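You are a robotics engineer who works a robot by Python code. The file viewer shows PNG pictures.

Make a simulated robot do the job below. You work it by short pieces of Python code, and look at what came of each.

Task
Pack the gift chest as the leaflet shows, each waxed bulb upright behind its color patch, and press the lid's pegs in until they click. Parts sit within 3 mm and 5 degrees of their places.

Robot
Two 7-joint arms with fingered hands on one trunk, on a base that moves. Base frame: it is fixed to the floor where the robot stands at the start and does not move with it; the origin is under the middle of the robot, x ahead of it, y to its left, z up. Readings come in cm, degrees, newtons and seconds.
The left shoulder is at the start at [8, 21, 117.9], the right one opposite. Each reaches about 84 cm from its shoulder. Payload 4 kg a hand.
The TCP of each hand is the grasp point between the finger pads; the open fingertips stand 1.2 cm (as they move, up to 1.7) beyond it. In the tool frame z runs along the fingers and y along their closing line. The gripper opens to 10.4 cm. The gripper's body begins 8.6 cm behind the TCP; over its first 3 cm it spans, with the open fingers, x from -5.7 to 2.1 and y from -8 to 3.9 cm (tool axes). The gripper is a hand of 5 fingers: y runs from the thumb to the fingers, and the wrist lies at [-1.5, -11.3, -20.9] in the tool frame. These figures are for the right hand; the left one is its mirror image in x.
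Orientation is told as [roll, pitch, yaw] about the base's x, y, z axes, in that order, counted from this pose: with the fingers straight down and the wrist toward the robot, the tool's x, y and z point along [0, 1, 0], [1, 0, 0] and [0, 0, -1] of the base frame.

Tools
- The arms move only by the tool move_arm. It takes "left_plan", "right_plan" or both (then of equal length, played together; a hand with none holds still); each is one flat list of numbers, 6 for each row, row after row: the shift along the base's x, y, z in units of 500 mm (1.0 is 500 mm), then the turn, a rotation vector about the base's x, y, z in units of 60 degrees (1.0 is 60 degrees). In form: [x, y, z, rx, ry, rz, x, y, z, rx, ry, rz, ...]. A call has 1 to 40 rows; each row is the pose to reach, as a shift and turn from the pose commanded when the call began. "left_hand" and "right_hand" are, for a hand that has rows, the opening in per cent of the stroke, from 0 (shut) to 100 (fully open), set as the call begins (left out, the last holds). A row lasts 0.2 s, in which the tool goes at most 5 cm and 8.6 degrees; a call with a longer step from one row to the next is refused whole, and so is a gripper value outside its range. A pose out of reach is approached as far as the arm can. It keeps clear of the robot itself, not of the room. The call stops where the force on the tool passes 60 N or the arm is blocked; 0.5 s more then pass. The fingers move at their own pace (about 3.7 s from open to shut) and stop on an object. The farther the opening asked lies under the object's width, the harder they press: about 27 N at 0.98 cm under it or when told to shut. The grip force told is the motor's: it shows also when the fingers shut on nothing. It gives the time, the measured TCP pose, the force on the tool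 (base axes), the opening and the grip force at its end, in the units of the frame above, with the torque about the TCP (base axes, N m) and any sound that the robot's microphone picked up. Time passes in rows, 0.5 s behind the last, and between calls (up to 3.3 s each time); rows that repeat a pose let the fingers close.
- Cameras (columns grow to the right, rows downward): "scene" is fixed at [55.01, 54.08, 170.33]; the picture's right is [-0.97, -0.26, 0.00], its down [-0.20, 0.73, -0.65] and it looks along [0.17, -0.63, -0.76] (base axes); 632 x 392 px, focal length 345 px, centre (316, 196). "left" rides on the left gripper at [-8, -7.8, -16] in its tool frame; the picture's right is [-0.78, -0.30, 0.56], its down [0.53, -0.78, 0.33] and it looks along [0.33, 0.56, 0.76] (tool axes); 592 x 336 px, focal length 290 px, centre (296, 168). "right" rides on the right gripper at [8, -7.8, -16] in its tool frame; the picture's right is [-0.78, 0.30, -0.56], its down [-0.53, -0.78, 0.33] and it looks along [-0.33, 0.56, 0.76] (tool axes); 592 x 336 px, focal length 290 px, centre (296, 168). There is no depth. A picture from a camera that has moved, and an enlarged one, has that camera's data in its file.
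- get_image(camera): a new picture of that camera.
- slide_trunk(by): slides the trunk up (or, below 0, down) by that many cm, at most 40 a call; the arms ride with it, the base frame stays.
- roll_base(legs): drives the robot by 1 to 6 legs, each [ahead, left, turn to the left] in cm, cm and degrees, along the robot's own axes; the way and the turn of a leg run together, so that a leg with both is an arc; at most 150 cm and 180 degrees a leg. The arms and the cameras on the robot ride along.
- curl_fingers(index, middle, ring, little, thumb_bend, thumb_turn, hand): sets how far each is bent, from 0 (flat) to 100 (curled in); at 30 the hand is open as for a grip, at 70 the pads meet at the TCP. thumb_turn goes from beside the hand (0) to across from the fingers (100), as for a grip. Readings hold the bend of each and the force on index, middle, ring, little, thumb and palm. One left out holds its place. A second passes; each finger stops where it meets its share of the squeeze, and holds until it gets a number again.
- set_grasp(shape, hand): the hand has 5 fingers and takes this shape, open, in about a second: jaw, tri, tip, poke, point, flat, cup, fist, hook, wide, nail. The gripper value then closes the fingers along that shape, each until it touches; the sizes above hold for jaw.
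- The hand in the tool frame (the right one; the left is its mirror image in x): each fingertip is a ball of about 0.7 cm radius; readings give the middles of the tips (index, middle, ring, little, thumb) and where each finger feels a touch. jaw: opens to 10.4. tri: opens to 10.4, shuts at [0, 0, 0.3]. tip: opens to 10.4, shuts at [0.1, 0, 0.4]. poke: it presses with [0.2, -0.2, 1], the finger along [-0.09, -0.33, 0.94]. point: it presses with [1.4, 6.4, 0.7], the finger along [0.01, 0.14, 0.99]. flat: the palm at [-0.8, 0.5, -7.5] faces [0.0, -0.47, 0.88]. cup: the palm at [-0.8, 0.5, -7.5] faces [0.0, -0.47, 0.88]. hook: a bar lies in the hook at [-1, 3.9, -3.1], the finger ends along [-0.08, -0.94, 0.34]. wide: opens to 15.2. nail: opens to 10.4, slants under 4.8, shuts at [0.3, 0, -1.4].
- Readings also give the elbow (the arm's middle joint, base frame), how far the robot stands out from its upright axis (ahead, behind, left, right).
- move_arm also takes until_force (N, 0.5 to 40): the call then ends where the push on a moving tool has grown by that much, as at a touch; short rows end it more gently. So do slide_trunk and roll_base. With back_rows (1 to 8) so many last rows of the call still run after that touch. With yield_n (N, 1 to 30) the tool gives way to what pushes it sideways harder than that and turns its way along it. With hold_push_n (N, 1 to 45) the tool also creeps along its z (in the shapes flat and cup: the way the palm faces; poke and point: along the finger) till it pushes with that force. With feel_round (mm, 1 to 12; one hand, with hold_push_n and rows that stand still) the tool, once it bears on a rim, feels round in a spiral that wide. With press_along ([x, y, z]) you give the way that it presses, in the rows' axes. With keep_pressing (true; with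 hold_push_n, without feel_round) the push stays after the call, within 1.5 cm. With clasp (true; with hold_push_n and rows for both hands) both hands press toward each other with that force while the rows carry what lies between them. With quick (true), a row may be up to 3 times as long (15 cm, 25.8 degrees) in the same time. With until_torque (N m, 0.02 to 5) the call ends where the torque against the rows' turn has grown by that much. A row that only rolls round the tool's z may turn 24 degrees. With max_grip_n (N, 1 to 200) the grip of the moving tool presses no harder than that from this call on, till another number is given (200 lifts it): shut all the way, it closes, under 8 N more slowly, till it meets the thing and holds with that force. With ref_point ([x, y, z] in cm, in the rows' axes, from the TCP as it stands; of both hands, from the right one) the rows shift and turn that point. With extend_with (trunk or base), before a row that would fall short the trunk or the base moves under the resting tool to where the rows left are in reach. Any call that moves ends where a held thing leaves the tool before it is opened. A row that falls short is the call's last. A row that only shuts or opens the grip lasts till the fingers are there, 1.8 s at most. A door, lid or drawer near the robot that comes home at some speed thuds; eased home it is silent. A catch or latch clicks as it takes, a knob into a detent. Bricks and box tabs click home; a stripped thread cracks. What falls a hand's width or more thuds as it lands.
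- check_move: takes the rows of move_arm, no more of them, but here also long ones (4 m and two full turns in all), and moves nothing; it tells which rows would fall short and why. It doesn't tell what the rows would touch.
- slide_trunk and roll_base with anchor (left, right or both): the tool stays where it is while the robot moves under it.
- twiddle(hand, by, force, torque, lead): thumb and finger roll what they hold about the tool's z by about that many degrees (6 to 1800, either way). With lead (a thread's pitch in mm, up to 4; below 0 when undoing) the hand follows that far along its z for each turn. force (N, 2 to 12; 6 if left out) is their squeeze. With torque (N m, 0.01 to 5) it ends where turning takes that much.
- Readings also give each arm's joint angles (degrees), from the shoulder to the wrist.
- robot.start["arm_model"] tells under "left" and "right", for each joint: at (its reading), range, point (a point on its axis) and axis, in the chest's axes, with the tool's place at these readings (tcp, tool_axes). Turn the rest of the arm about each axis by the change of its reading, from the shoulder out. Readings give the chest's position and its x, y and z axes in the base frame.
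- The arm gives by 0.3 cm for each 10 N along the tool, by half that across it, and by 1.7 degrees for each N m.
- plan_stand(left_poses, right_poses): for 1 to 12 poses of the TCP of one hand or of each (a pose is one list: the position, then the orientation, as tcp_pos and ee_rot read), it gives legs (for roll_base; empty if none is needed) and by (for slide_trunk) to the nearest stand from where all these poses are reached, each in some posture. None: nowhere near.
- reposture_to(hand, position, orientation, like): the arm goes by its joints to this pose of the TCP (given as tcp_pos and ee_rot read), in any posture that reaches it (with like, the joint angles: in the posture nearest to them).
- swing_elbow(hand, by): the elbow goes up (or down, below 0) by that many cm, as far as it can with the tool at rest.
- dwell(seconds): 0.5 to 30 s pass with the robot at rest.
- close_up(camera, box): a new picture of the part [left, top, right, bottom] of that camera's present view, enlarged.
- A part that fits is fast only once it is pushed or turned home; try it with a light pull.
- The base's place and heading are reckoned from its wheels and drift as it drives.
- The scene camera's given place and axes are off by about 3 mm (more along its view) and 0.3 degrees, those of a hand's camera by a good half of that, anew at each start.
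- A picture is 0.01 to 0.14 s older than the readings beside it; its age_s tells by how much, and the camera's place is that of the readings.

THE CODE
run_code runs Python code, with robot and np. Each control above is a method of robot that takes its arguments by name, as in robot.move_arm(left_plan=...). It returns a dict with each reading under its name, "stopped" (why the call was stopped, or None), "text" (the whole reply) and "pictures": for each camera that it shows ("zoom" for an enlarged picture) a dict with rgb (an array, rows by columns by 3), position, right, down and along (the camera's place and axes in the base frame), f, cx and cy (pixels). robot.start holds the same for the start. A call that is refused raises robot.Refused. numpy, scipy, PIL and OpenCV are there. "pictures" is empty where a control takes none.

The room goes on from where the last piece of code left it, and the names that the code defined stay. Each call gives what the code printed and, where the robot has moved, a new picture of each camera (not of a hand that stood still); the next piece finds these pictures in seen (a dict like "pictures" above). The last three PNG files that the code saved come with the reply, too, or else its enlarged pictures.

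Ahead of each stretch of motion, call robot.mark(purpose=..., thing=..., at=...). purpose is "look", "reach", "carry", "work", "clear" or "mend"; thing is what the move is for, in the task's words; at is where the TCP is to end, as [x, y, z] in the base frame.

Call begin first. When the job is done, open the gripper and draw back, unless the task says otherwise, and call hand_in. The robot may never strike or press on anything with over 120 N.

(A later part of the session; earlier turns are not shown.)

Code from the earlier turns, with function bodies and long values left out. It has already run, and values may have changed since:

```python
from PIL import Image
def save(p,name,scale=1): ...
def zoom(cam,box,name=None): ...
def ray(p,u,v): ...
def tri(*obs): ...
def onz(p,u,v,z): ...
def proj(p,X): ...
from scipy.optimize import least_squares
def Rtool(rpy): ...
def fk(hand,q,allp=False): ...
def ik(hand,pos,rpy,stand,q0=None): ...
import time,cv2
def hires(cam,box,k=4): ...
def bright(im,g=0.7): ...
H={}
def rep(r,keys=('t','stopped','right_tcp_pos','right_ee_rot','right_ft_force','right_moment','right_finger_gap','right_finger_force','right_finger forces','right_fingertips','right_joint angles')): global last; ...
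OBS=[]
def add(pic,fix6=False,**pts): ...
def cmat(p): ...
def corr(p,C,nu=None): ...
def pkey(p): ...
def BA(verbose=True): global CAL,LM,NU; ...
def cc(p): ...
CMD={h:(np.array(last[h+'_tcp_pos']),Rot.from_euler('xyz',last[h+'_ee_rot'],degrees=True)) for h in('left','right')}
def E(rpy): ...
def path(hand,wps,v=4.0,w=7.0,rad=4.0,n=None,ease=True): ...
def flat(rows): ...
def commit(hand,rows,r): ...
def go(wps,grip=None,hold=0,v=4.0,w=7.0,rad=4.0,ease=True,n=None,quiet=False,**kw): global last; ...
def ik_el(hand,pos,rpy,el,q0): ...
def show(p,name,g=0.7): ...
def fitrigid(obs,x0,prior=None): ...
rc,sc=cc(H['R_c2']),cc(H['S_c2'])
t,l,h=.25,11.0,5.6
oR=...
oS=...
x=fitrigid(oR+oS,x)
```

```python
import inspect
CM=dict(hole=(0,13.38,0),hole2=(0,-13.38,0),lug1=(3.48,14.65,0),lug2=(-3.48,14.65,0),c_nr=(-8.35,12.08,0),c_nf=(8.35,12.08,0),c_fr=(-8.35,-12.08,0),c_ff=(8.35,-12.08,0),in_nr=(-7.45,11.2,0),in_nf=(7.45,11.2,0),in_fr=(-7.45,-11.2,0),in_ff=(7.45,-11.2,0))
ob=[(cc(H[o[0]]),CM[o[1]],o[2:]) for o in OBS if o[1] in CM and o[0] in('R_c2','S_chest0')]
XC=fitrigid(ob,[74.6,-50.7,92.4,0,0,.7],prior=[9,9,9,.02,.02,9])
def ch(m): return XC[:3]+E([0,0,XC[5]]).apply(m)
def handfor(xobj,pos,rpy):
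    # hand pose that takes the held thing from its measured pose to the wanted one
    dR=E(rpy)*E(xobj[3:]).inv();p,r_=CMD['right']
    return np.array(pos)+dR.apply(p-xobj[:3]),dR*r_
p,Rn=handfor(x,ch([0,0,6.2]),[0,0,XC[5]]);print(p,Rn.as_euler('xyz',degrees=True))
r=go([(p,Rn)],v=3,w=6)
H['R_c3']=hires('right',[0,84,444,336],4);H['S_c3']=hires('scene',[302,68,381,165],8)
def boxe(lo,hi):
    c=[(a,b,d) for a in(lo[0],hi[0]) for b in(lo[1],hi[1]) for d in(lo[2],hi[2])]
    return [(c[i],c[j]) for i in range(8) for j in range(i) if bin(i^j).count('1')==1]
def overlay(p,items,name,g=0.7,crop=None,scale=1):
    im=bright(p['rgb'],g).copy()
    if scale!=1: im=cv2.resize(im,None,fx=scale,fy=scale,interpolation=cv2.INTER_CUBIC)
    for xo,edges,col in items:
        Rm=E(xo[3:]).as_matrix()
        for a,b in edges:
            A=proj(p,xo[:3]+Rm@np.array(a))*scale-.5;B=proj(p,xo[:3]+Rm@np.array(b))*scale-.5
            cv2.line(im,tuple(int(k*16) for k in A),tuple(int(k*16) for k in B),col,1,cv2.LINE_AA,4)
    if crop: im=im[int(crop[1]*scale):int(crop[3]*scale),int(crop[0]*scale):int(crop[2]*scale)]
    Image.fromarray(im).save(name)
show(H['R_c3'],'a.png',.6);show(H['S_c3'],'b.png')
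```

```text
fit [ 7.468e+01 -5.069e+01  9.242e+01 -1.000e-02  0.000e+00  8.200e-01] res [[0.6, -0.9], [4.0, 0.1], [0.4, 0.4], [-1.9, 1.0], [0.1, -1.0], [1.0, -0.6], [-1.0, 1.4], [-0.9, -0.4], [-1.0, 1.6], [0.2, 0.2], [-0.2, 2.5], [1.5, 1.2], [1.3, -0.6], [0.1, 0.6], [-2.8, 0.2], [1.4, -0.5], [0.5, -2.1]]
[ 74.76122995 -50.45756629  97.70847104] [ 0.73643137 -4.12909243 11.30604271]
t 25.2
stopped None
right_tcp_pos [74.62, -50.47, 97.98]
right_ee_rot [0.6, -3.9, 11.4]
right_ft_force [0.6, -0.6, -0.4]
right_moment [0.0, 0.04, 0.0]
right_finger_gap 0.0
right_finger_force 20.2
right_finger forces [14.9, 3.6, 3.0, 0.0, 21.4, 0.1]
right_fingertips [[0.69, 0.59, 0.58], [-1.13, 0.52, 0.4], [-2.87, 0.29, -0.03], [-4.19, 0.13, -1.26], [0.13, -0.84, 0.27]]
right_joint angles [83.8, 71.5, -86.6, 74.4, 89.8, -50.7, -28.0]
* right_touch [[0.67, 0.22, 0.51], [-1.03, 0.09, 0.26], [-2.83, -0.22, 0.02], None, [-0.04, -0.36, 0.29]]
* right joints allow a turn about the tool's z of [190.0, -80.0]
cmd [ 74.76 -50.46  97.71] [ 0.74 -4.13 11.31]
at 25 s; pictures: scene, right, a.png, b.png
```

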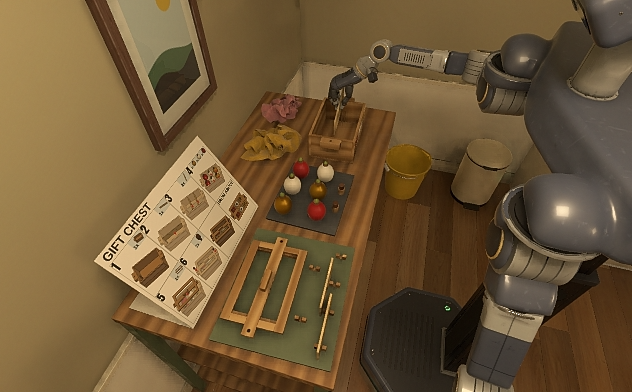

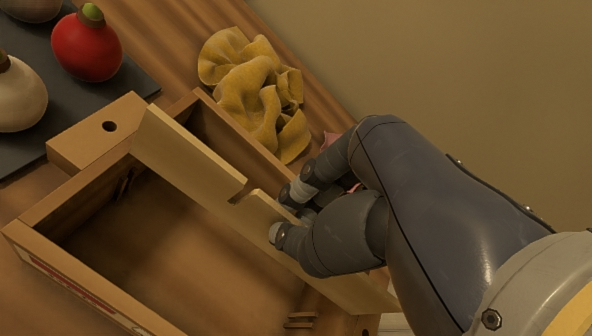

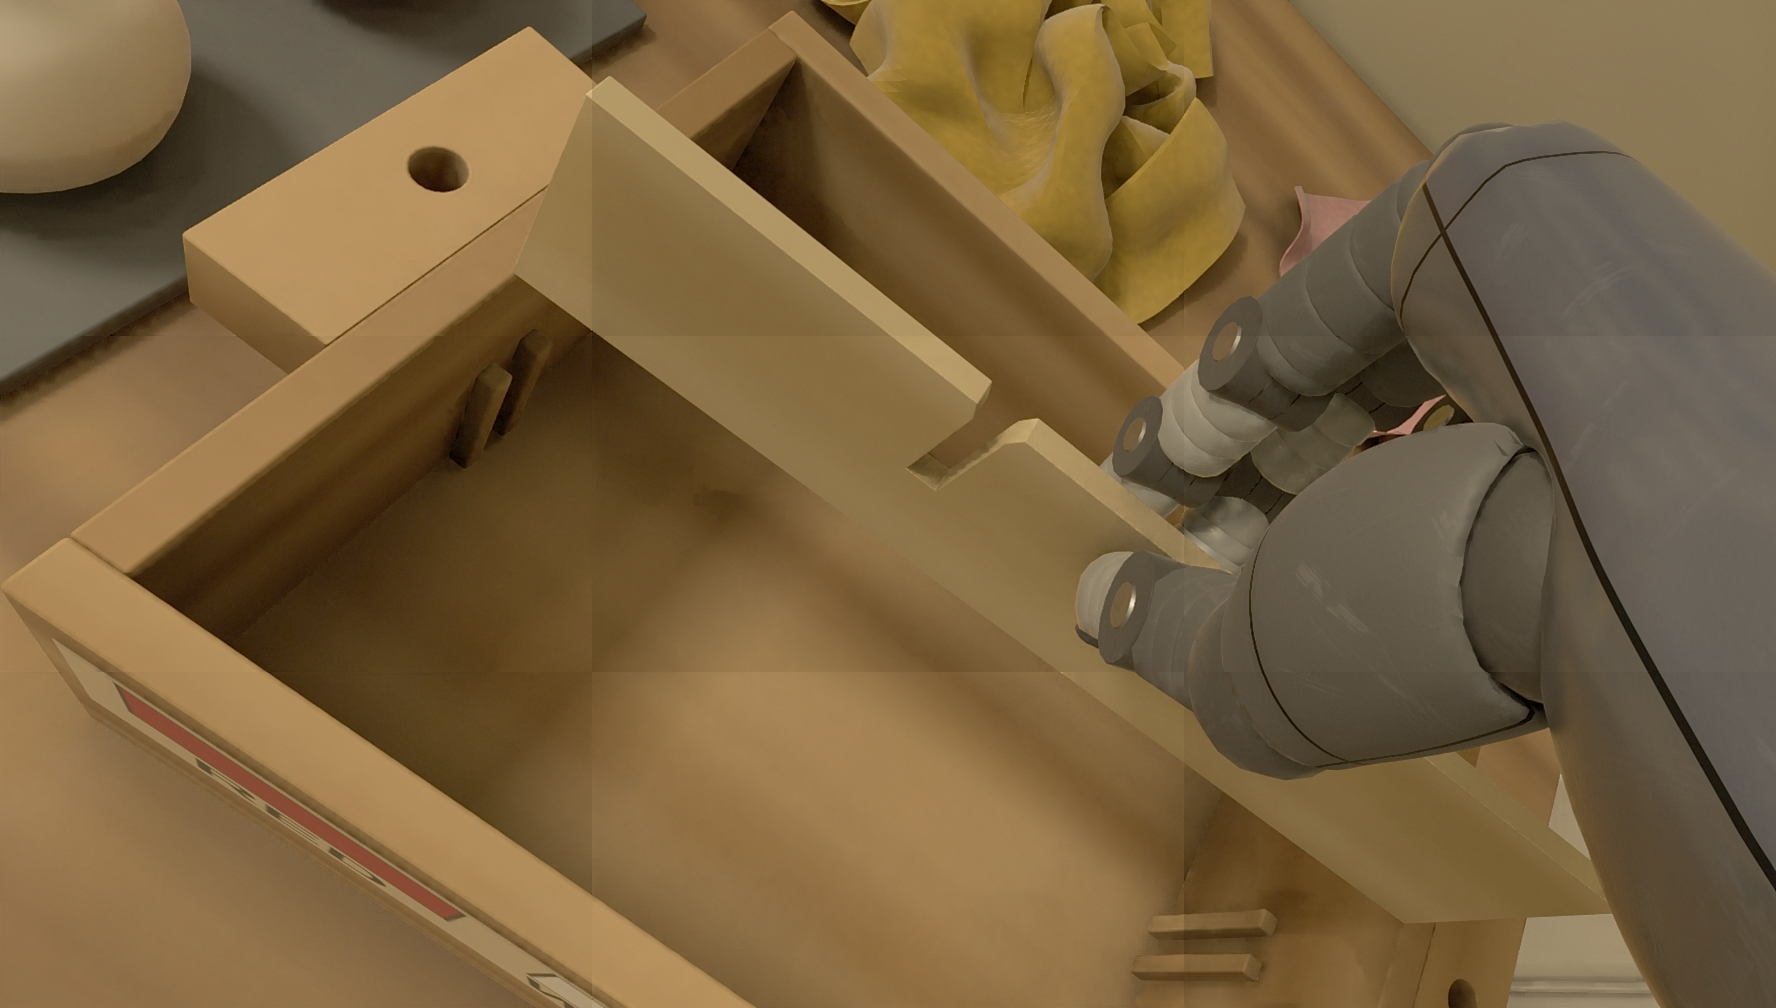

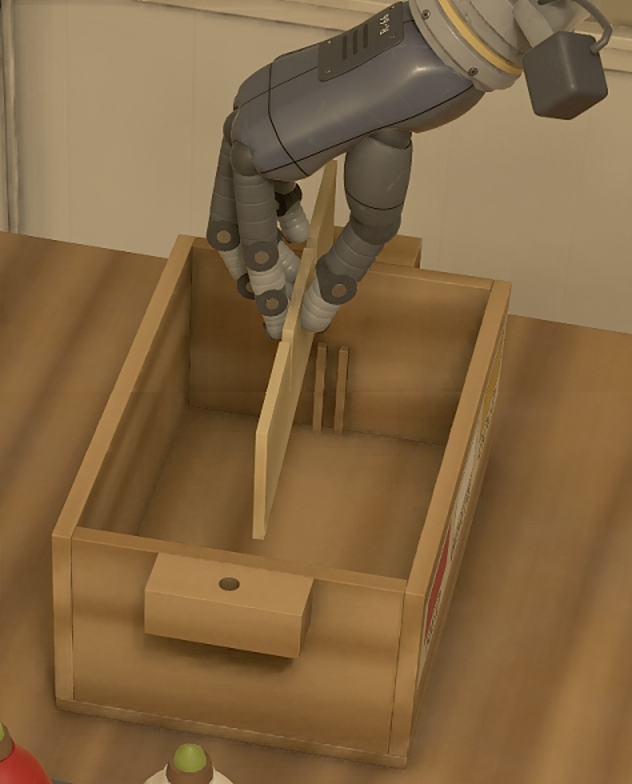

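```python
def BA(verbose=False,sp=.07,sr=.13):
    global CAL,LM,NU
    names=sorted({o[1] for o in OBS if len({pkey(H[q[0]]) for q in OBS if q[1]==o[1]})>1})
    ob=[o for o in OBS if o[1] in names]
    X0=[tri(*[(H[o[0]],o[2],o[3]) for o in ob if o[1]==n])[0] for n in names]
    keys=sorted({pkey(H[o[0]]) for o in ob if H[o[0]]['cam']!='scene'})
    pics=sorted({o[0] for o in ob})
    idx={k:np.array([names.index(o[1]) for o in ob if o[0]==k]) for k in pics};uv={k:np.array([o[2:] for o in ob if o[0]==k],float) for k in pics}
    nk=len(keys)
    def un(x): return dict(scene=x[:6],right=x[6:12],left=x[12:18],drift=x[18:21]),dict(zip(keys,x[21:21+6*nk].reshape(-1,6))),x[21+6*nk:].reshape(-1,3)
    sg=np.r_[.25,.25,.4,.25,.25,.25,[.15]*6,[.15]*6,.5,.5,.5,np.tile([sp]*3+[sr]*3,nk)]
    def f(x):
        C,N,X=un(x);res=[x[:21+6*nk]/sg]
        for k in pics:
            p=corr(H[k],C,N.get(pkey(H[k])));res.append(((proj(p,X[idx[k]])-uv[k])/1.3).ravel())
        return np.concatenate(res)
    s=least_squares(f,np.r_[np.zeros(21+6*nk),np.ravel(X0)],loss='soft_l1',f_scale=2)
    CAL,NU,X=un(s.x);LM=dict(zip(names,X))
    sd=np.sqrt(np.diag(np.linalg.inv(s.jac.T@s.jac)));SC,_,SX=un(sd)
    for k in CAL: print(k,np.round(CAL[k],2),'+-',np.round(SC[k],2))
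    for k in pics:
        e=np.linalg.norm(proj(cc(H[k]),X[idx[k]])-uv[k],axis=1)
        if e.max()>3.5 or verbose:print(k,'rms',round(float(np.sqrt((e**2).mean())),1),[(names[i],round(float(a),1)) for i,a in zip(idx[k],e) if a>3.5])
np.set_printoptions(suppress=True)
add('R_c3',hole=(437.5,169.5),lug1=(530,27),lug2=(183,235),lug2b=(190,299),c_nr=(2,586),in_nr=(131,576),in_nf=(797,57),c_nf=(792,11),i1=(1135,434),i2=(1227,341),i3=(1124,605),
  j1=(609,76),j2=(586,93),j3=(514,270))
add('S_c3',i1=(272,302),i2=(262,258),i3=(339,290),j1=(256,431),j2=(267,433),j3=(264,539))
BA()
for n in ('hole','lug1','lug2','c_nr','c_nf','c_fr','c_ff','in_nr','in_nf','in_fr','in_ff','floor_ff','bot','j1','j2','j3'):print(n,np.round(LM[n],2))
ob=[(cc(H[o[0]]),CM[o[1]],o[2:]) for o in OBS if o[1] in CM and o[0] in('R_c3','S_chest0')]
XC=fitrigid(ob,[74.6,-50.7,92.4,0,0,.7],prior=[9,9,9,.02,.02,9])
rc,sc=cc(H['R_c3']),cc(H['S_c3'])
oR=[(rc,(t,l,0),(609,76)),(rc,(-t,l,0),(586,93)),(rc,(-t,l,-h),(514,270)),(rc,(t,4.2,0),(992,381)),(rc,(-t,4.2,0),(976,404)),(rc,(t,3.3,0),(1037,418)),(rc,(-t,3.3,0),(1023,441)),(rc,(-t,-l,-h),(1405,922))]
oS=[(sc,(t,l,0),(256,431)),(sc,(-t,l,0),(267,433)),(sc,(-t,l,-h),(264,539)),(sc,(t,l,-h),(253,537)),(sc,(-t,-l,0),(337,161))]
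x=fitrigid(oR+oS,[74.6,-50.6,98.6,0,0,2])
def toch(X): return np.round(E([0,0,-XC[5]]).apply(np.array(X)-XC[:3]),2)
print('far guide tops',toch(tri((rc,1269,922),(sc,322,346))[0]),toch(tri((rc,1252,966),(sc,344,349))[0]))
for z in (87,87.5,88): print('near guide tops',toch(onz(rc,535,340,z)),toch(onz(rc,494,375,z)))
```

```text
scene [ 0.17 -0.03 -0.24  0.13 -0.    0.01] +- [0.21 0.19 0.21 0.11 0.12 0.13]
right [-0.04 -0.06 -0.04  0.01  0.01 -0.09] +- [0.12 0.12 0.12 0.11 0.11 0.09]
left [ 0.1  -0.07  0.05  0.04  0.05 -0.02] +- [0.13 0.13 0.12 0.12 0.13 0.12]
drift [0.31 0.09 0.04] +- [0.12 0.15 0.13]
S_chest0 rms 1.6 [('c_nr', 4.0)]
hole [ 74.41 -37.26  92.38]
lug1 [ 77.85 -35.96  92.37]
lug2 [ 70.92 -36.03  92.35]
c_nr [ 66.07 -38.7   92.4 ]
c_nf [ 82.78 -38.52  92.33]
c_fr [ 66.33 -62.83  92.53]
c_ff [ 83.09 -62.72  92.34]
in_nr [ 66.97 -39.55  92.39]
in_nf [ 81.88 -39.39  92.31]
in_fr [ 67.21 -61.9   92.47]
in_ff [ 82.13 -61.81  92.5 ]
floor_ff [ 82.17 -61.76  82.97]
bot [ 66.04 -38.75  82.11]
j1 [ 73.99 -39.66  98.82]
j2 [ 73.54 -39.68  98.82]
j3 [ 73.46 -39.6   93.25]
fit [ 74.56 -50.67  92.4   -0.01   0.01   0.7 ] res [[0.6, -0.9], [4.1, 0.2], [0.4, 0.4], [-1.0, 1.0], [0.3, -0.9], [1.1, -0.6], [-0.1, 1.5], [-0.9, -0.3], [-1.0, 1.7], [0.9, 0.1], [0.5, 2.4], [1.7, 0.8], [0.6, -0.1], [0.6, 1.4], [-0.6, 0.5], [-0.2, -1.1], [0.7, -1.5], [-0.5, -2.4]]
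fit [ 74.52 -50.64  98.68   0.76   0.41   3.99] res [[0.7, -1.1], [-1.2, 1.4], [0.2, 1.5], [0.3, -0.2], [1.0, 0.0], [0.3, -1.2], [0.1, -0.6], [-2.0, -0.6], [0.5, 0.7], [1.2, -0.0], [-0.6, -0.3], [-0.9, 0.4], [2.8, -2.0]]
far guide tops [  0.6  -11.16  -4.6 ] [ -0.55 -11.09  -4.53]
near guide tops [ 0.93 11.13 -5.4 ] [-0.22 11.13 -5.4 ]
near guide tops [ 0.72 11.05 -4.9 ] [-0.41 11.03 -4.9 ]
near guide tops [ 0.51 10.95 -4.4 ] [-0.59 10.94 -4.4 ]
at 25 s; pictures: none, as the robot has not moved
```

```python
p,Rn=handfor(x,ch([0,0,1.7]),[0,0,XC[5]]);print(p,Rn.as_euler('xyz',degrees=True))
r=go([(p,Rn)],v=0.5,w=1,until_force=4)
H['R_c4']=hires('right',[0,84,444,336],4);H['S_c4']=hires('scene',[302,68,381,165],8)
show(H['R_c4'],'a.png',.55);show(H['S_c4'],'b.png')
```

```text
[ 74.81939007 -50.51422093  93.12618652] [-0.07481836 -4.43377035  8.07521129]
t 28.2
stopped None
right_tcp_pos [74.75, -50.53, 93.27]
right_ee_rot [-0.3, -4.5, 8.1]
right_ft_force [0.0, -0.5, -0.4]
right_moment [-0.03, 0.0, -0.01]
right_finger_gap 0.0
right_finger_force 20.2
right_finger forces [14.1, 2.9, 3.2, 0.0, 20.3, 0.1]
right_fingertips [[0.69, 0.59, 0.58], [-1.13, 0.52, 0.4], [-2.74, 0.33, -0.04], [-4.19, 0.13, -1.26], [0.08, -0.94, 0.28]]
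right_joint angles [84.1, 66.7, -90.4, 73.2, 84.3, -44.1, -25.8]
* right_touch [[0.68, 0.24, 0.43], [-1.03, 0.04, 0.36], [-2.57, -0.23, 0.04], None, [0.01, -0.39, 0.32]]
* right joints allow a turn about the tool's z of [180.0, -80.0]
cmd [ 74.82 -50.51  93.13] [-0.07 -4.43  8.08]
at 28 s; pictures: scene, right, a.png, b.png
```

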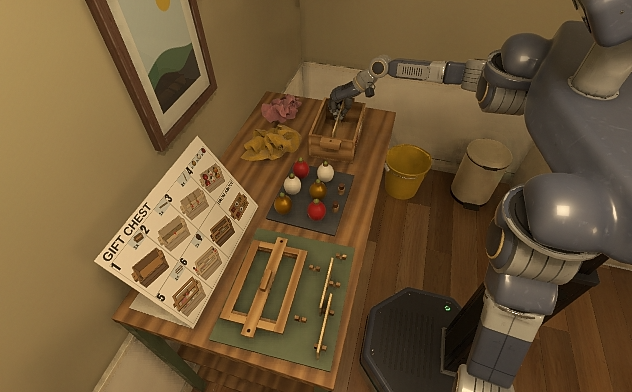

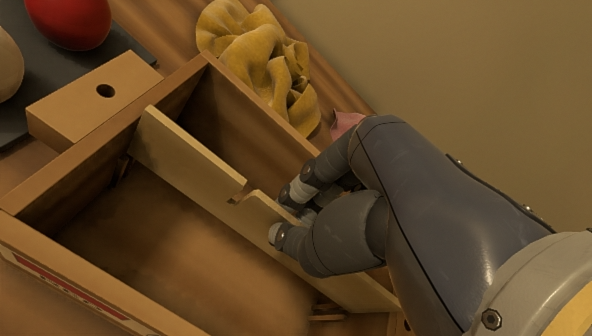

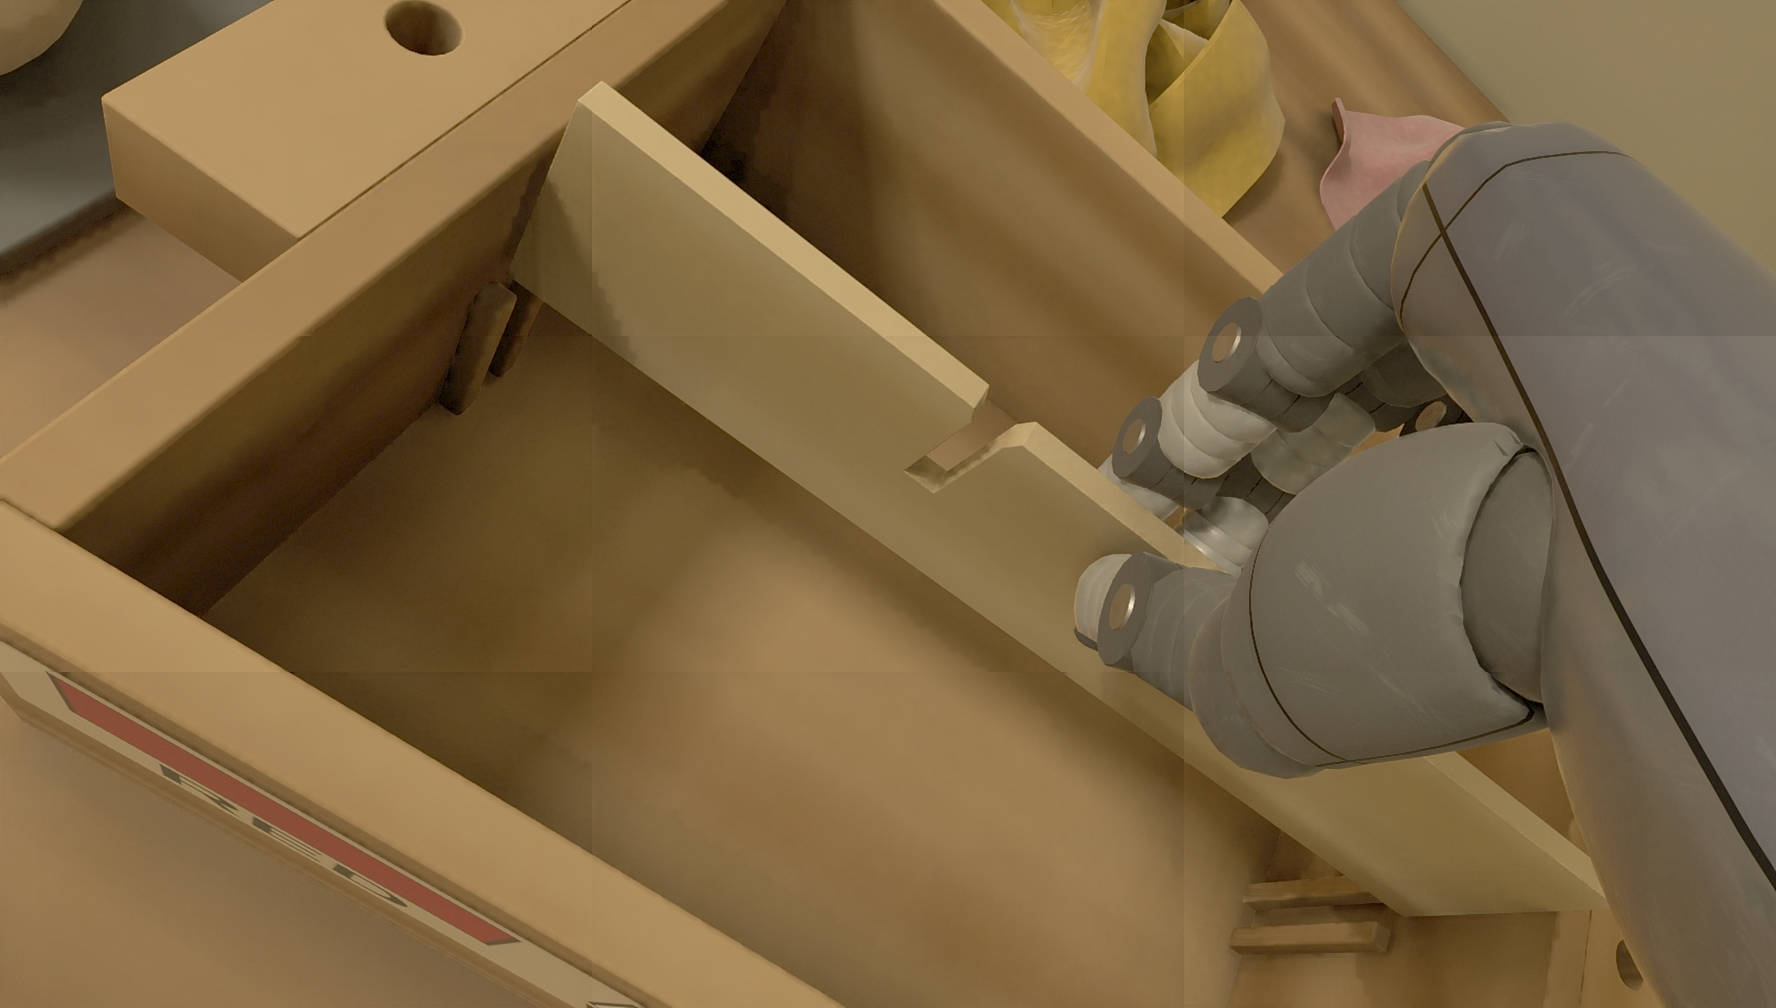

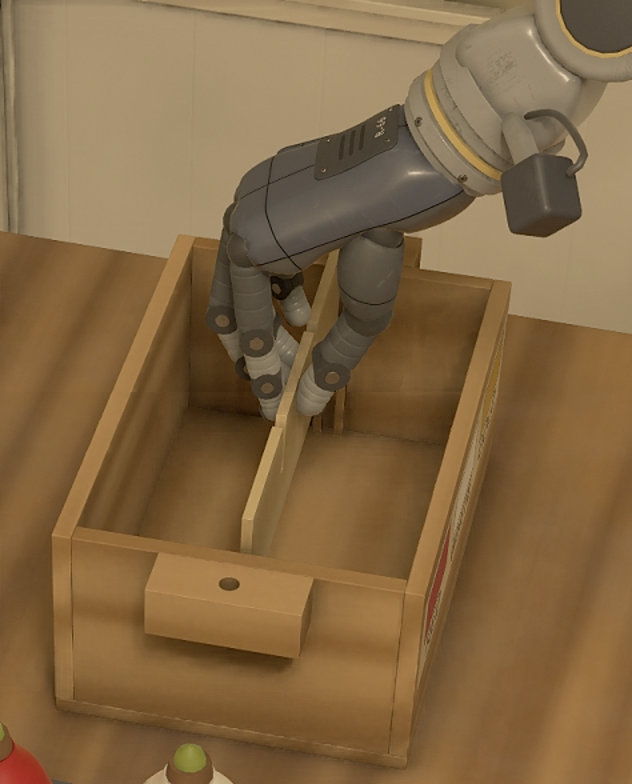

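```python
def resect(p,pts,sp=.1,sr=.2):
    # fix this picture's pose noise by known points
    def f(x): 
        q=corr(p,CAL,x);return np.r_[np.concatenate([proj(q,X)-np.array(uv) for X,uv in pts])/1.5,x/np.array([sp]*3+[sr]*3)]
    s=least_squares(f,np.zeros(6));print('resect',np.round(s.x,2),np.round(s.fun[:-6].reshape(-1,2)*1.5,1).tolist());NU[pkey(p)]=s.x;return cc(p)
r3=cc(H['R_c3'])
gF=tri((r3,1252,966),(cc(H['S_c3']),344,349))[0];gN=onz(r3,494,375,87.9)
rc=resect(H['R_c4'],[(LM['hole'],(423.5,28)),(LM['lug2'],(102,97)),(LM['in_nr'],(57,530)),(gF,(1382,935)),(gN,(497,295))]);sc=cc(H['S_c4'])
oR=[(rc,(t,l,0),(602,81)),(rc,(-t,l,0),(579,98)),(rc,(-t,l,-h),(510,274)),(rc,(t,4.2,0),(989,386)),(rc,(-t,4.2,0),(973,408)),(rc,(t,3.3,0),(1034,422)),(rc,(-t,3.3,0),(1021,445)),(rc,(-t,-l,-h),(1405,916))]
oS=[(sc,(t,l,0),(242,518)),(sc,(-t,l,0),(253,520))]
x=fitrigid(oR+oS,[74.6,-50.6,94,0,0,1])
def pt(x,m): return x[:3]+E(x[3:]).apply(m)
print('near bottom',toch(pt(x,(0,l,-h))),'far bottom',toch(pt(x,(0,-l,-h))),'guides',toch(gN),toch(gF))
GE=sum([boxe((s*.39,e*10.8,-9.4),(s*.76,e*11.2,-4.5)) for s in(1,-1) for e in(1,-1)],[])
overlay(rc,[(XC,GE,(0,255,255)),(x,boxe((-t,-l,-h),(t,l,0)),(255,0,0))],'a.png',.45,crop=(400,200,650,440),scale=3)
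overlay(rc,[(XC,GE,(0,255,255)),(x,boxe((-t,-l,-h),(t,l,0)),(255,0,0))],'b.png',.55,crop=(1200,820,1480,1000),scale=3)
```

```text
resect [ 0.05 -0.07 -0.06 -0.05 -0.02 -0.02] [[0.4, -1.5], [-0.5, 1.9], [0.8, -0.5], [-0.1, 0.6], [-0.8, -0.4]]
fit [ 74.45 -50.73  94.06   0.03  -0.83   1.21] res [[0.3, -1.0], [-1.8, 2.2], [0.9, -0.0], [0.4, -1.1], [1.0, 0.6], [0.9, -1.3], [-0.5, -0.2], [-1.2, 0.9], [0.1, 0.0], [0.3, -0.1]]
near bottom [-0.12 10.95 -3.93] far bottom [  0.08 -11.05  -3.94] guides [-0.56 10.96 -4.5 ] [ -0.55 -11.09  -4.53]
at 28 s; pictures: a.png, b.png
```

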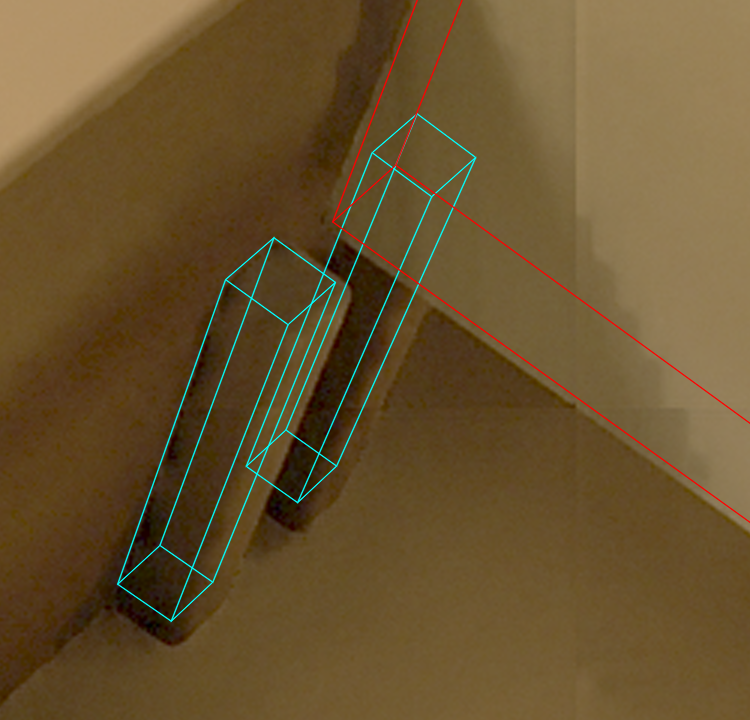

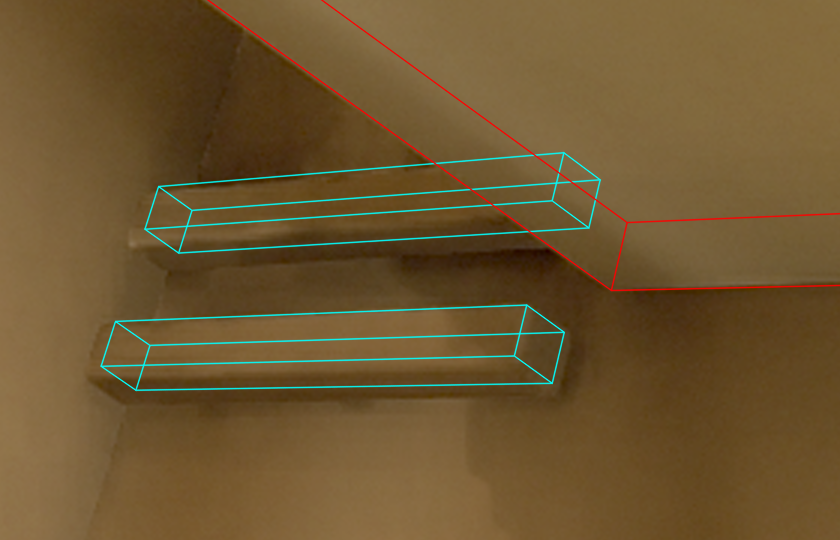

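```python
p1,Rn=handfor(x,ch([-0.02,0,1.4]),[0,0,XC[5]-0.1]);p2=p1-[0,0,5.4]
r=go([(p1,Rn),(p2,Rn)],v=0.4,w=0.5,rad=0.1,until_force=3)
H['R_c5']=hires('right',[0,84,444,336],4);H['S_c5']=hires('scene',[302,68,381,165],8)
show(H['R_c5'],'a.png',.55);show(H['S_c5'],'b.png')
```

```text
t 32.3
stopped None
right_tcp_pos [74.72, -50.53, 87.67]
right_ee_rot [0.1, -3.8, 7.6]
right_ft_force [-0.1, -0.9, -0.1]
right_moment [-0.03, 0.0, 0.01]
right_finger_gap 0.0
right_finger_force 20.2
right_finger forces [14.1, 2.9, 3.5, 0.0, 20.5, 0.0]
right_fingertips [[0.69, 0.59, 0.58], [-1.13, 0.52, 0.4], [-2.74, 0.33, -0.04], [-4.19, 0.13, -1.26], [0.08, -0.94, 0.28]]
right_joint angles [82.0, 61.4, -92.2, 66.7, 84.2, -39.8, -30.8]
* right_touch [[0.72, 0.25, 0.54], [-1.07, -0.03, 0.29], [-2.58, -0.21, -0.03], None, [-0.03, -0.37, 0.2]]
* right joints allow a turn about the tool's z of [10.0, -70.0]
cmd [ 74.89 -50.46  87.46] [-0.   -3.61  7.46]
at 32 s; pictures: scene, right, a.png, b.png
```

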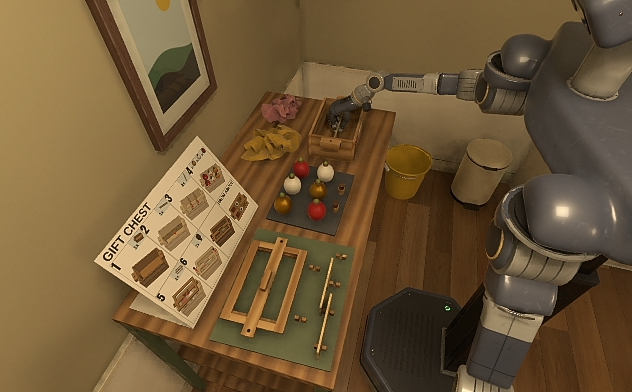

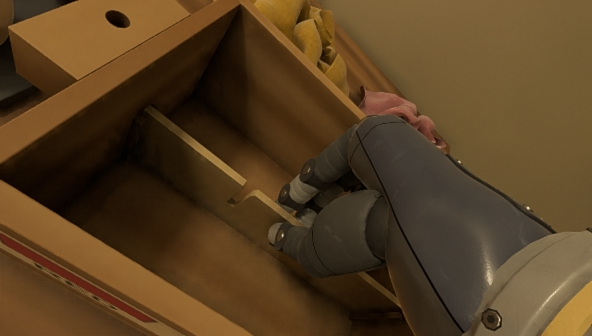

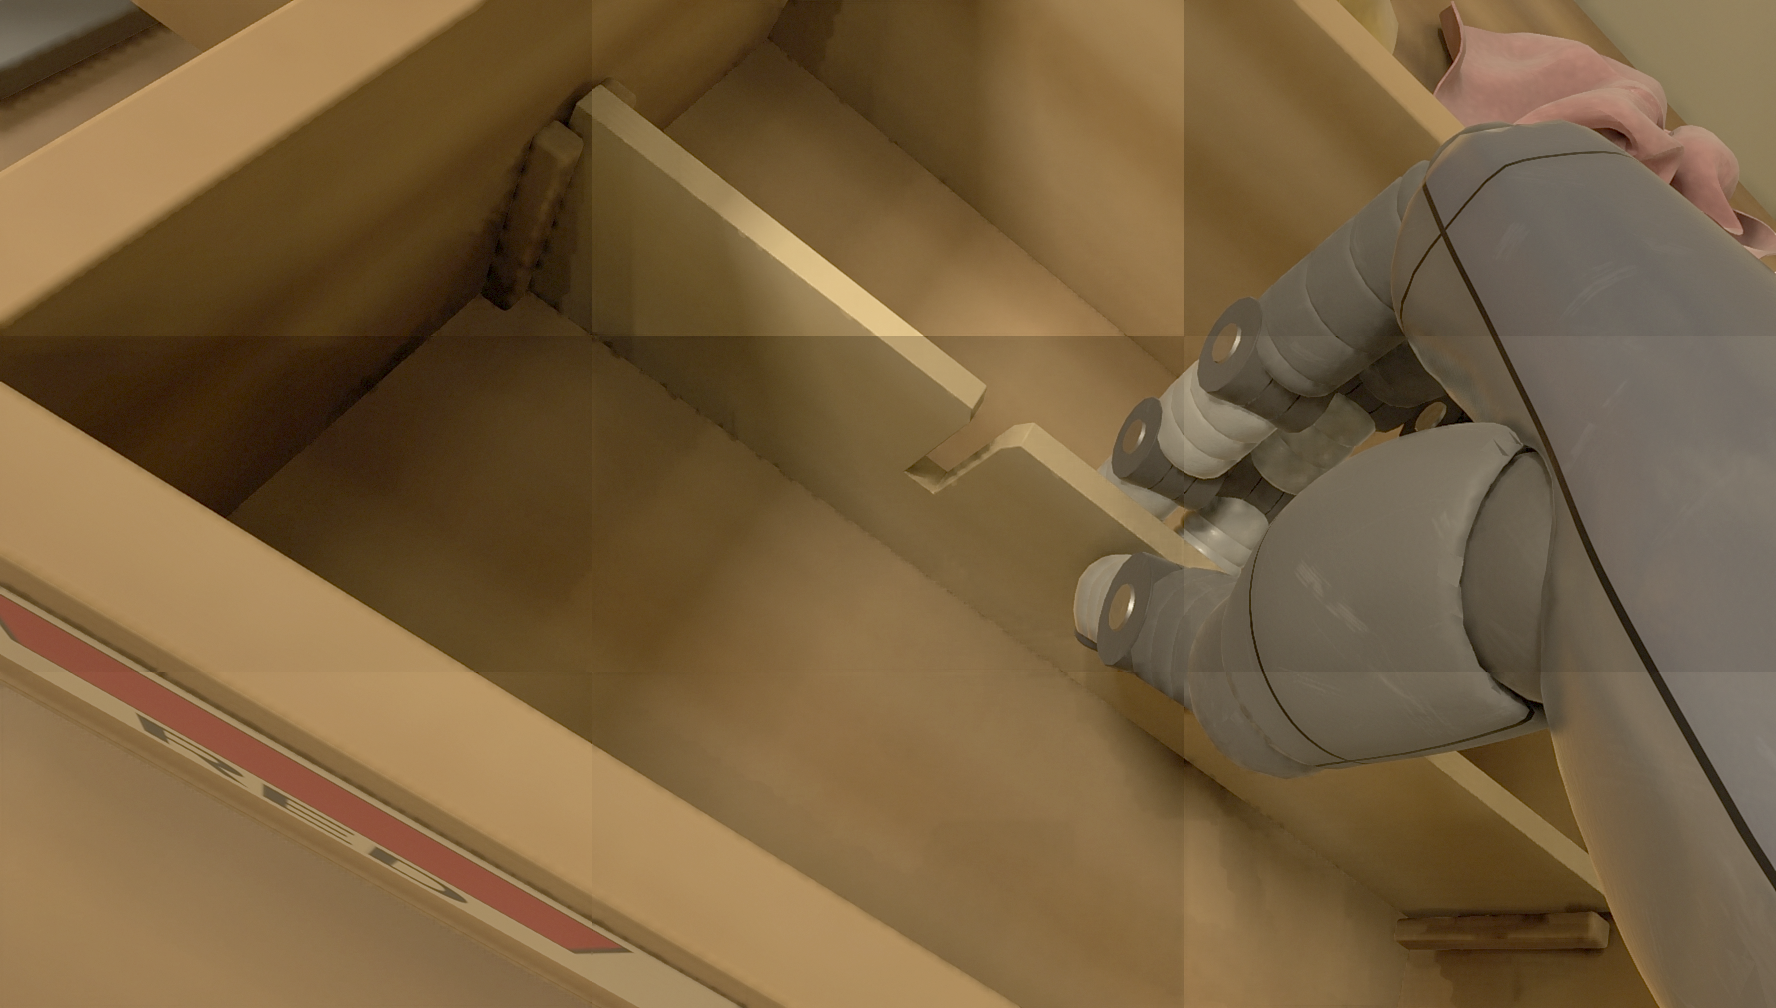

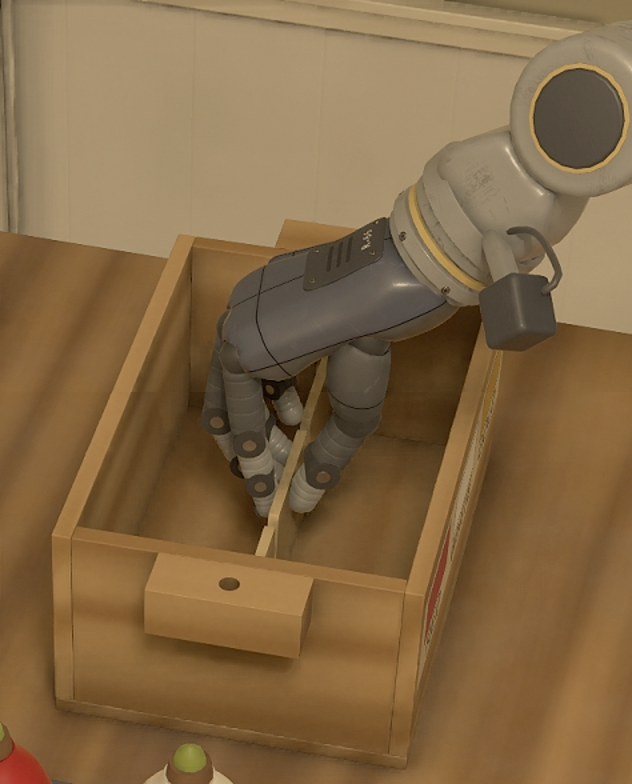

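```python
sm=cc(H['S_mat0'])
for n in('s1n1','s1n2','s2f1','s2f2','Ln1'):print(n,np.round(LM[n],2))
zs=(LM['s1n1'][2]+LM['s1n2'][2])/2
a,b=onz(sm,940.5,205,zs),onz(sm,843.5,603.5,zs);s1=(a+b)/2;print(a,b,s1)
robot.mark(purpose='clear',thing='long divider',at=[74.9,-50.5,98])
r=go([],grip=22,quiet=True);print(r['right_finger_gap'],r['stopped'])
p,Rn=CMD['right']
g=s1+[0.15,0.2,-1.0]
robot.mark(purpose='reach',thing='short divider',at=g.tolist())
r=go([(p+[0,0,11.5],Rn),(g+[0,0,10],[0,-3,8]),(g+[0,0,3.5],[0,-3,8])],rad=5)
H['R_d6']=hires('right',[0,84,444,336],4);H['S_c6']=hires('scene',[302,68,381,165],8)
show(H['R_d6'],'a.png');show(H['S_c6'],'b.png')
```

```text
s1n1 [63.37 20.14 88.46]
s1n2 [62.88 20.14 88.56]
s2f1 [61.65 16.03 88.77]
s2f2 [61.17 16.06 88.9 ]
Ln1 [67.92 26.01 88.65]
[63.47  5.68 88.51] [63.13 20.14 88.51] [63.3  12.91 88.51]
2.31 None
t 39.4
stopped None
right_tcp_pos [63.36, 13.11, 91.17]
right_ee_rot [-0.2, -3.2, 8.1]
right_ft_force [0.0, 0.5, 0.5]
right_moment [0.01, 0.02, -0.01]
right_finger_gap 2.34
right_finger_force 0.1
right_finger forces [0.1, 0.0, 0.0, 0.0, 0.1, 0.0]
right_fingertips [[0.6, 1.89, 0.41], [-1.09, 1.94, 0.44], [-2.75, 1.91, 0.12], [-4.29, 2.19, -1.24], [-0.01, -1.94, 0.32]]
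right_joint angles [-12.1, 52.9, -84.7, 85.0, 12.3, -88.8, 86.7]
* right joints allow a turn about the tool's z of [120.0, -190.0]
cmd [63.45 13.11 91.01] [ 0. -3.  8.]
at 39 s; pictures: scene, right, a.png, b.png
```

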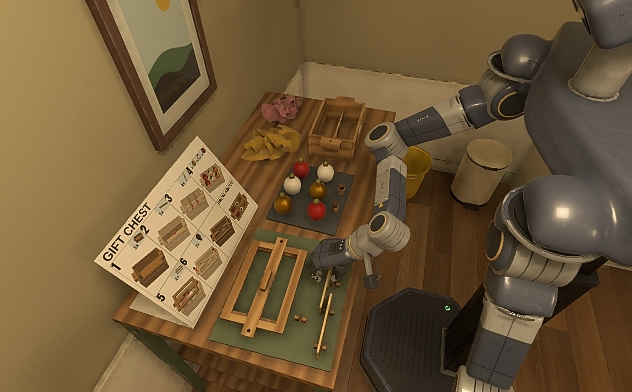

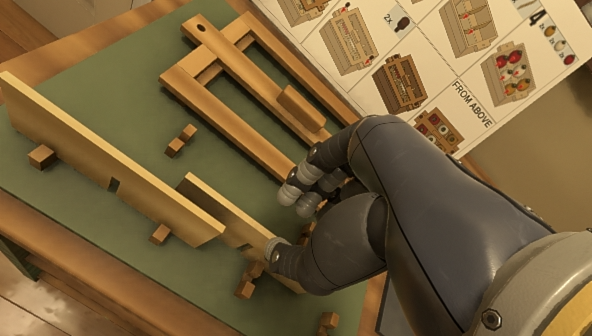

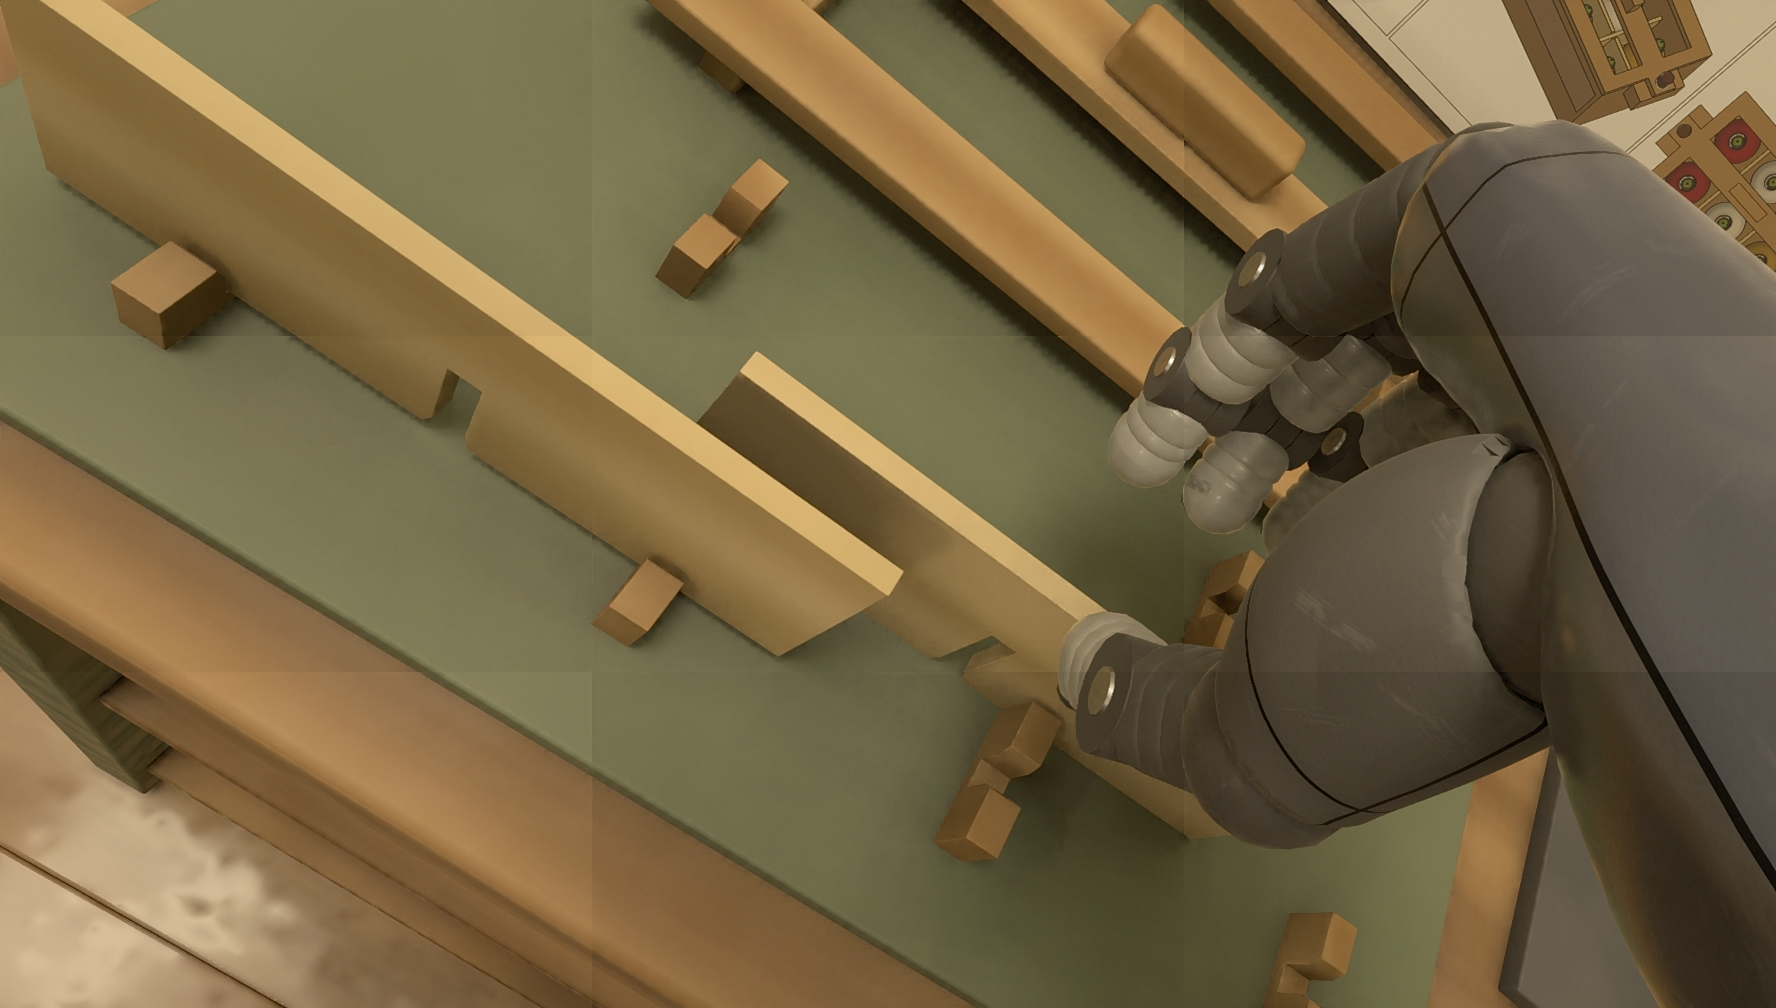

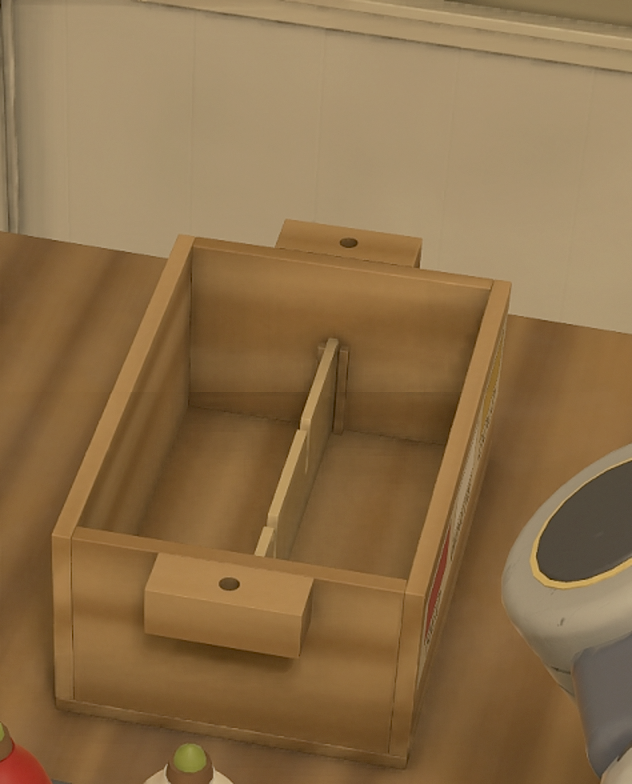

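```python
rc=cc(H['R_d6']);print(onz(rc,756,351,88.45),onz(rc,740,373,88.45),onz(rc,1190,839,82.85),onz(rc,904,572,88.7),onz(rc,889,597,88.7))
sc=cc(H['S_c6'])
print('slots',[toch(onz(sc,u,v,88.45)) for u,v in[(333,339),(305,419),(301,431),(272,517),(268,528)]])
for yy in(3.75,-3.75):
    tg=ch([0,yy,0])
    W=[(g,[0,-3,8]),(g+[0,0,14],[0,-3,8]),([tg[0],tg[1],101.5],[0,-3,-82]),([tg[0],tg[1],87.3],[0,-3,-82])]
    print(robot.check_move(right_plan=flat(path('right',W,rad=1)))['text'])
```

```text
[63.27 20.18 88.45] [62.78 20.14 88.45] [63.13  5.66 82.85] [61.62 16.07 88.7 ] [61.12 16.05 88.7 ]
slots [array([  0.05, -10.99,  -3.95]), array([ 0.08, -4.19, -3.95]), array([ 0.08, -3.21, -3.95]), array([ 0.05,  3.57, -3.95]), array([ 0.06,  4.41, -3.95])]
every row is in reach
right fingertips at the last pose, as now bent (base frame): [[75.3, -48.7, 87.2], [73.6, -49.0, 87.2], [72.0, -49.2, 87.5], [70.5, -49.5, 88.8], [74.2, -45.1, 87.1]]
every row is in reach
right fingertips at the last pose, as now bent (base frame): [[75.4, -56.2, 87.2], [73.7, -56.5, 87.2], [72.1, -56.7, 87.5], [70.5, -57.0, 88.8], [74.3, -52.6, 87.1]]
at 39 s; pictures: scene
```

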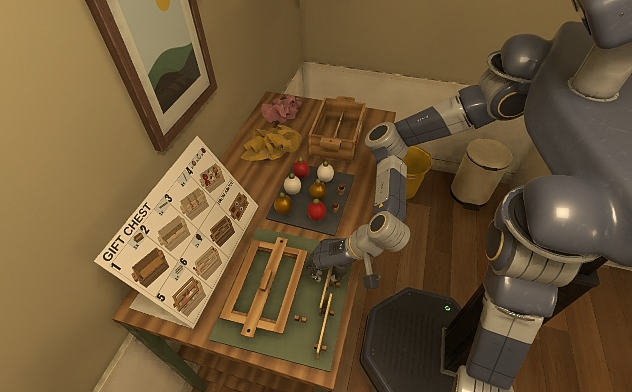

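```python
a,b=onz(sm,929.5,492.5,88.7),onz(sm,821.5,964,88.7);s2=(a+b)/2;print(a,b,s2)
u=(b-a)/np.linalg.norm(b-a)
g=s2+u*4.2+[0.1,0,-0.62];print(g)
for yy in(3.75,-3.75):
    tg=ch([4.2,yy,0])
    W=[(g+[0,0,3.2],[0,-3,8]),(g,[0,-3,8]),(g+[0,0,4],[0,-3,8]),(g+[4,-15,13],[0,-3,8]),([tg[0],tg[1],101.5],[0,-3,-82]),([tg[0],tg[1],87.8],[0,-3,-82])]
    rows=path('right',W,rad=1,v=5,w=8,ease=False)
    print(len(rows),robot.check_move(right_plan=flat(rows))['text'])
```

```text
[61.41 16.01 88.7 ] [61.07 30.55 88.7 ] [61.24 23.28 88.7 ]
[61.24181501 27.47885219 88.08      ]
23 every row is in reach
right fingertips at the last pose, as now bent (base frame): [[79.5, -48.7, 87.7], [77.8, -48.9, 87.7], [76.2, -49.1, 88.0], [74.7, -49.5, 89.3], [78.4, -45.0, 87.6]]
24 every row is in reach
right fingertips at the last pose, as now bent (base frame): [[79.6, -56.2, 87.7], [77.9, -56.4, 87.7], [76.3, -56.6, 88.0], [74.7, -57.0, 89.3], [78.5, -52.5, 87.6]]
at 39 s; pictures: scene
```

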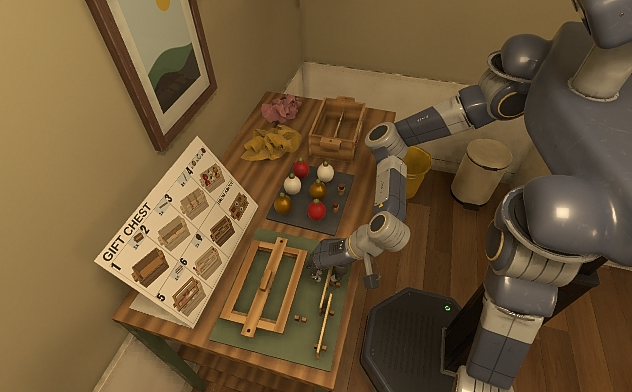

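```python
g=s2+u*4.1+[0.1,0,-0.65]
robot.mark(purpose='reach',thing='short divider',at=g.tolist())
r=go([(g+[0,0,3.4],[0,-3,8]),(g,[0,-3,8])],rad=1.5,v=3,quiet=True);print(r['stopped'],r['right_tcp_pos'],r['right_ft_force'],r['right_finger forces'])
r=go([],grip=0,max_grip_n=20)
H['R_g7']=hires('right',[148,84,444,336],4);show(H['R_g7'],'a.png')
H['S_g7']=hires('scene',[285,265,364,362],8);show(H['S_g7'],'b.png')
```

```text
None [61.19, 27.25, 88.31] [-0.1, 0.3, 0.4] [0.1, 0.0, 0.0, 0.1, 0.0, 0.0]
t 43.1
stopped None
right_tcp_pos [61.23, 27.27, 88.34]
right_ee_rot [-0.2, -3.3, 8.1]
right_ft_force [1.3, 0.5, -0.4]
right_moment [0.0, -0.04, 0.06]
right_finger_gap 0.03
right_finger_force 20.1
right_finger forces [10.6, 4.5, 2.9, 0.0, 17.4, 0.0]
right_fingertips [[0.62, 0.6, 0.43], [-0.92, 0.41, 0.27], [-2.69, 0.23, -0.06], [-4.3, 0.17, -1.21], [0.06, -0.93, 0.27]]
right_joint angles [-45.8, 60.4, -74.5, 46.5, 17.2, -77.9, 90.9]
* left_mean force [0.07, 0.12, 0.0]
* right_mean force [0.22, -0.29, -0.08]
* right_touch [[0.65, 0.11, 0.34], [-1.03, -0.2, 0.3], [-2.72, -0.23, 0.0], None, [-0.01, -0.47, 0.16]]
* right joints allow a turn about the tool's z of [30.0, -120.0]
cmd [61.24 27.38 88.05] [-0. -3.  8.]
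at 43 s; pictures: scene, right, a.png, b.png
```

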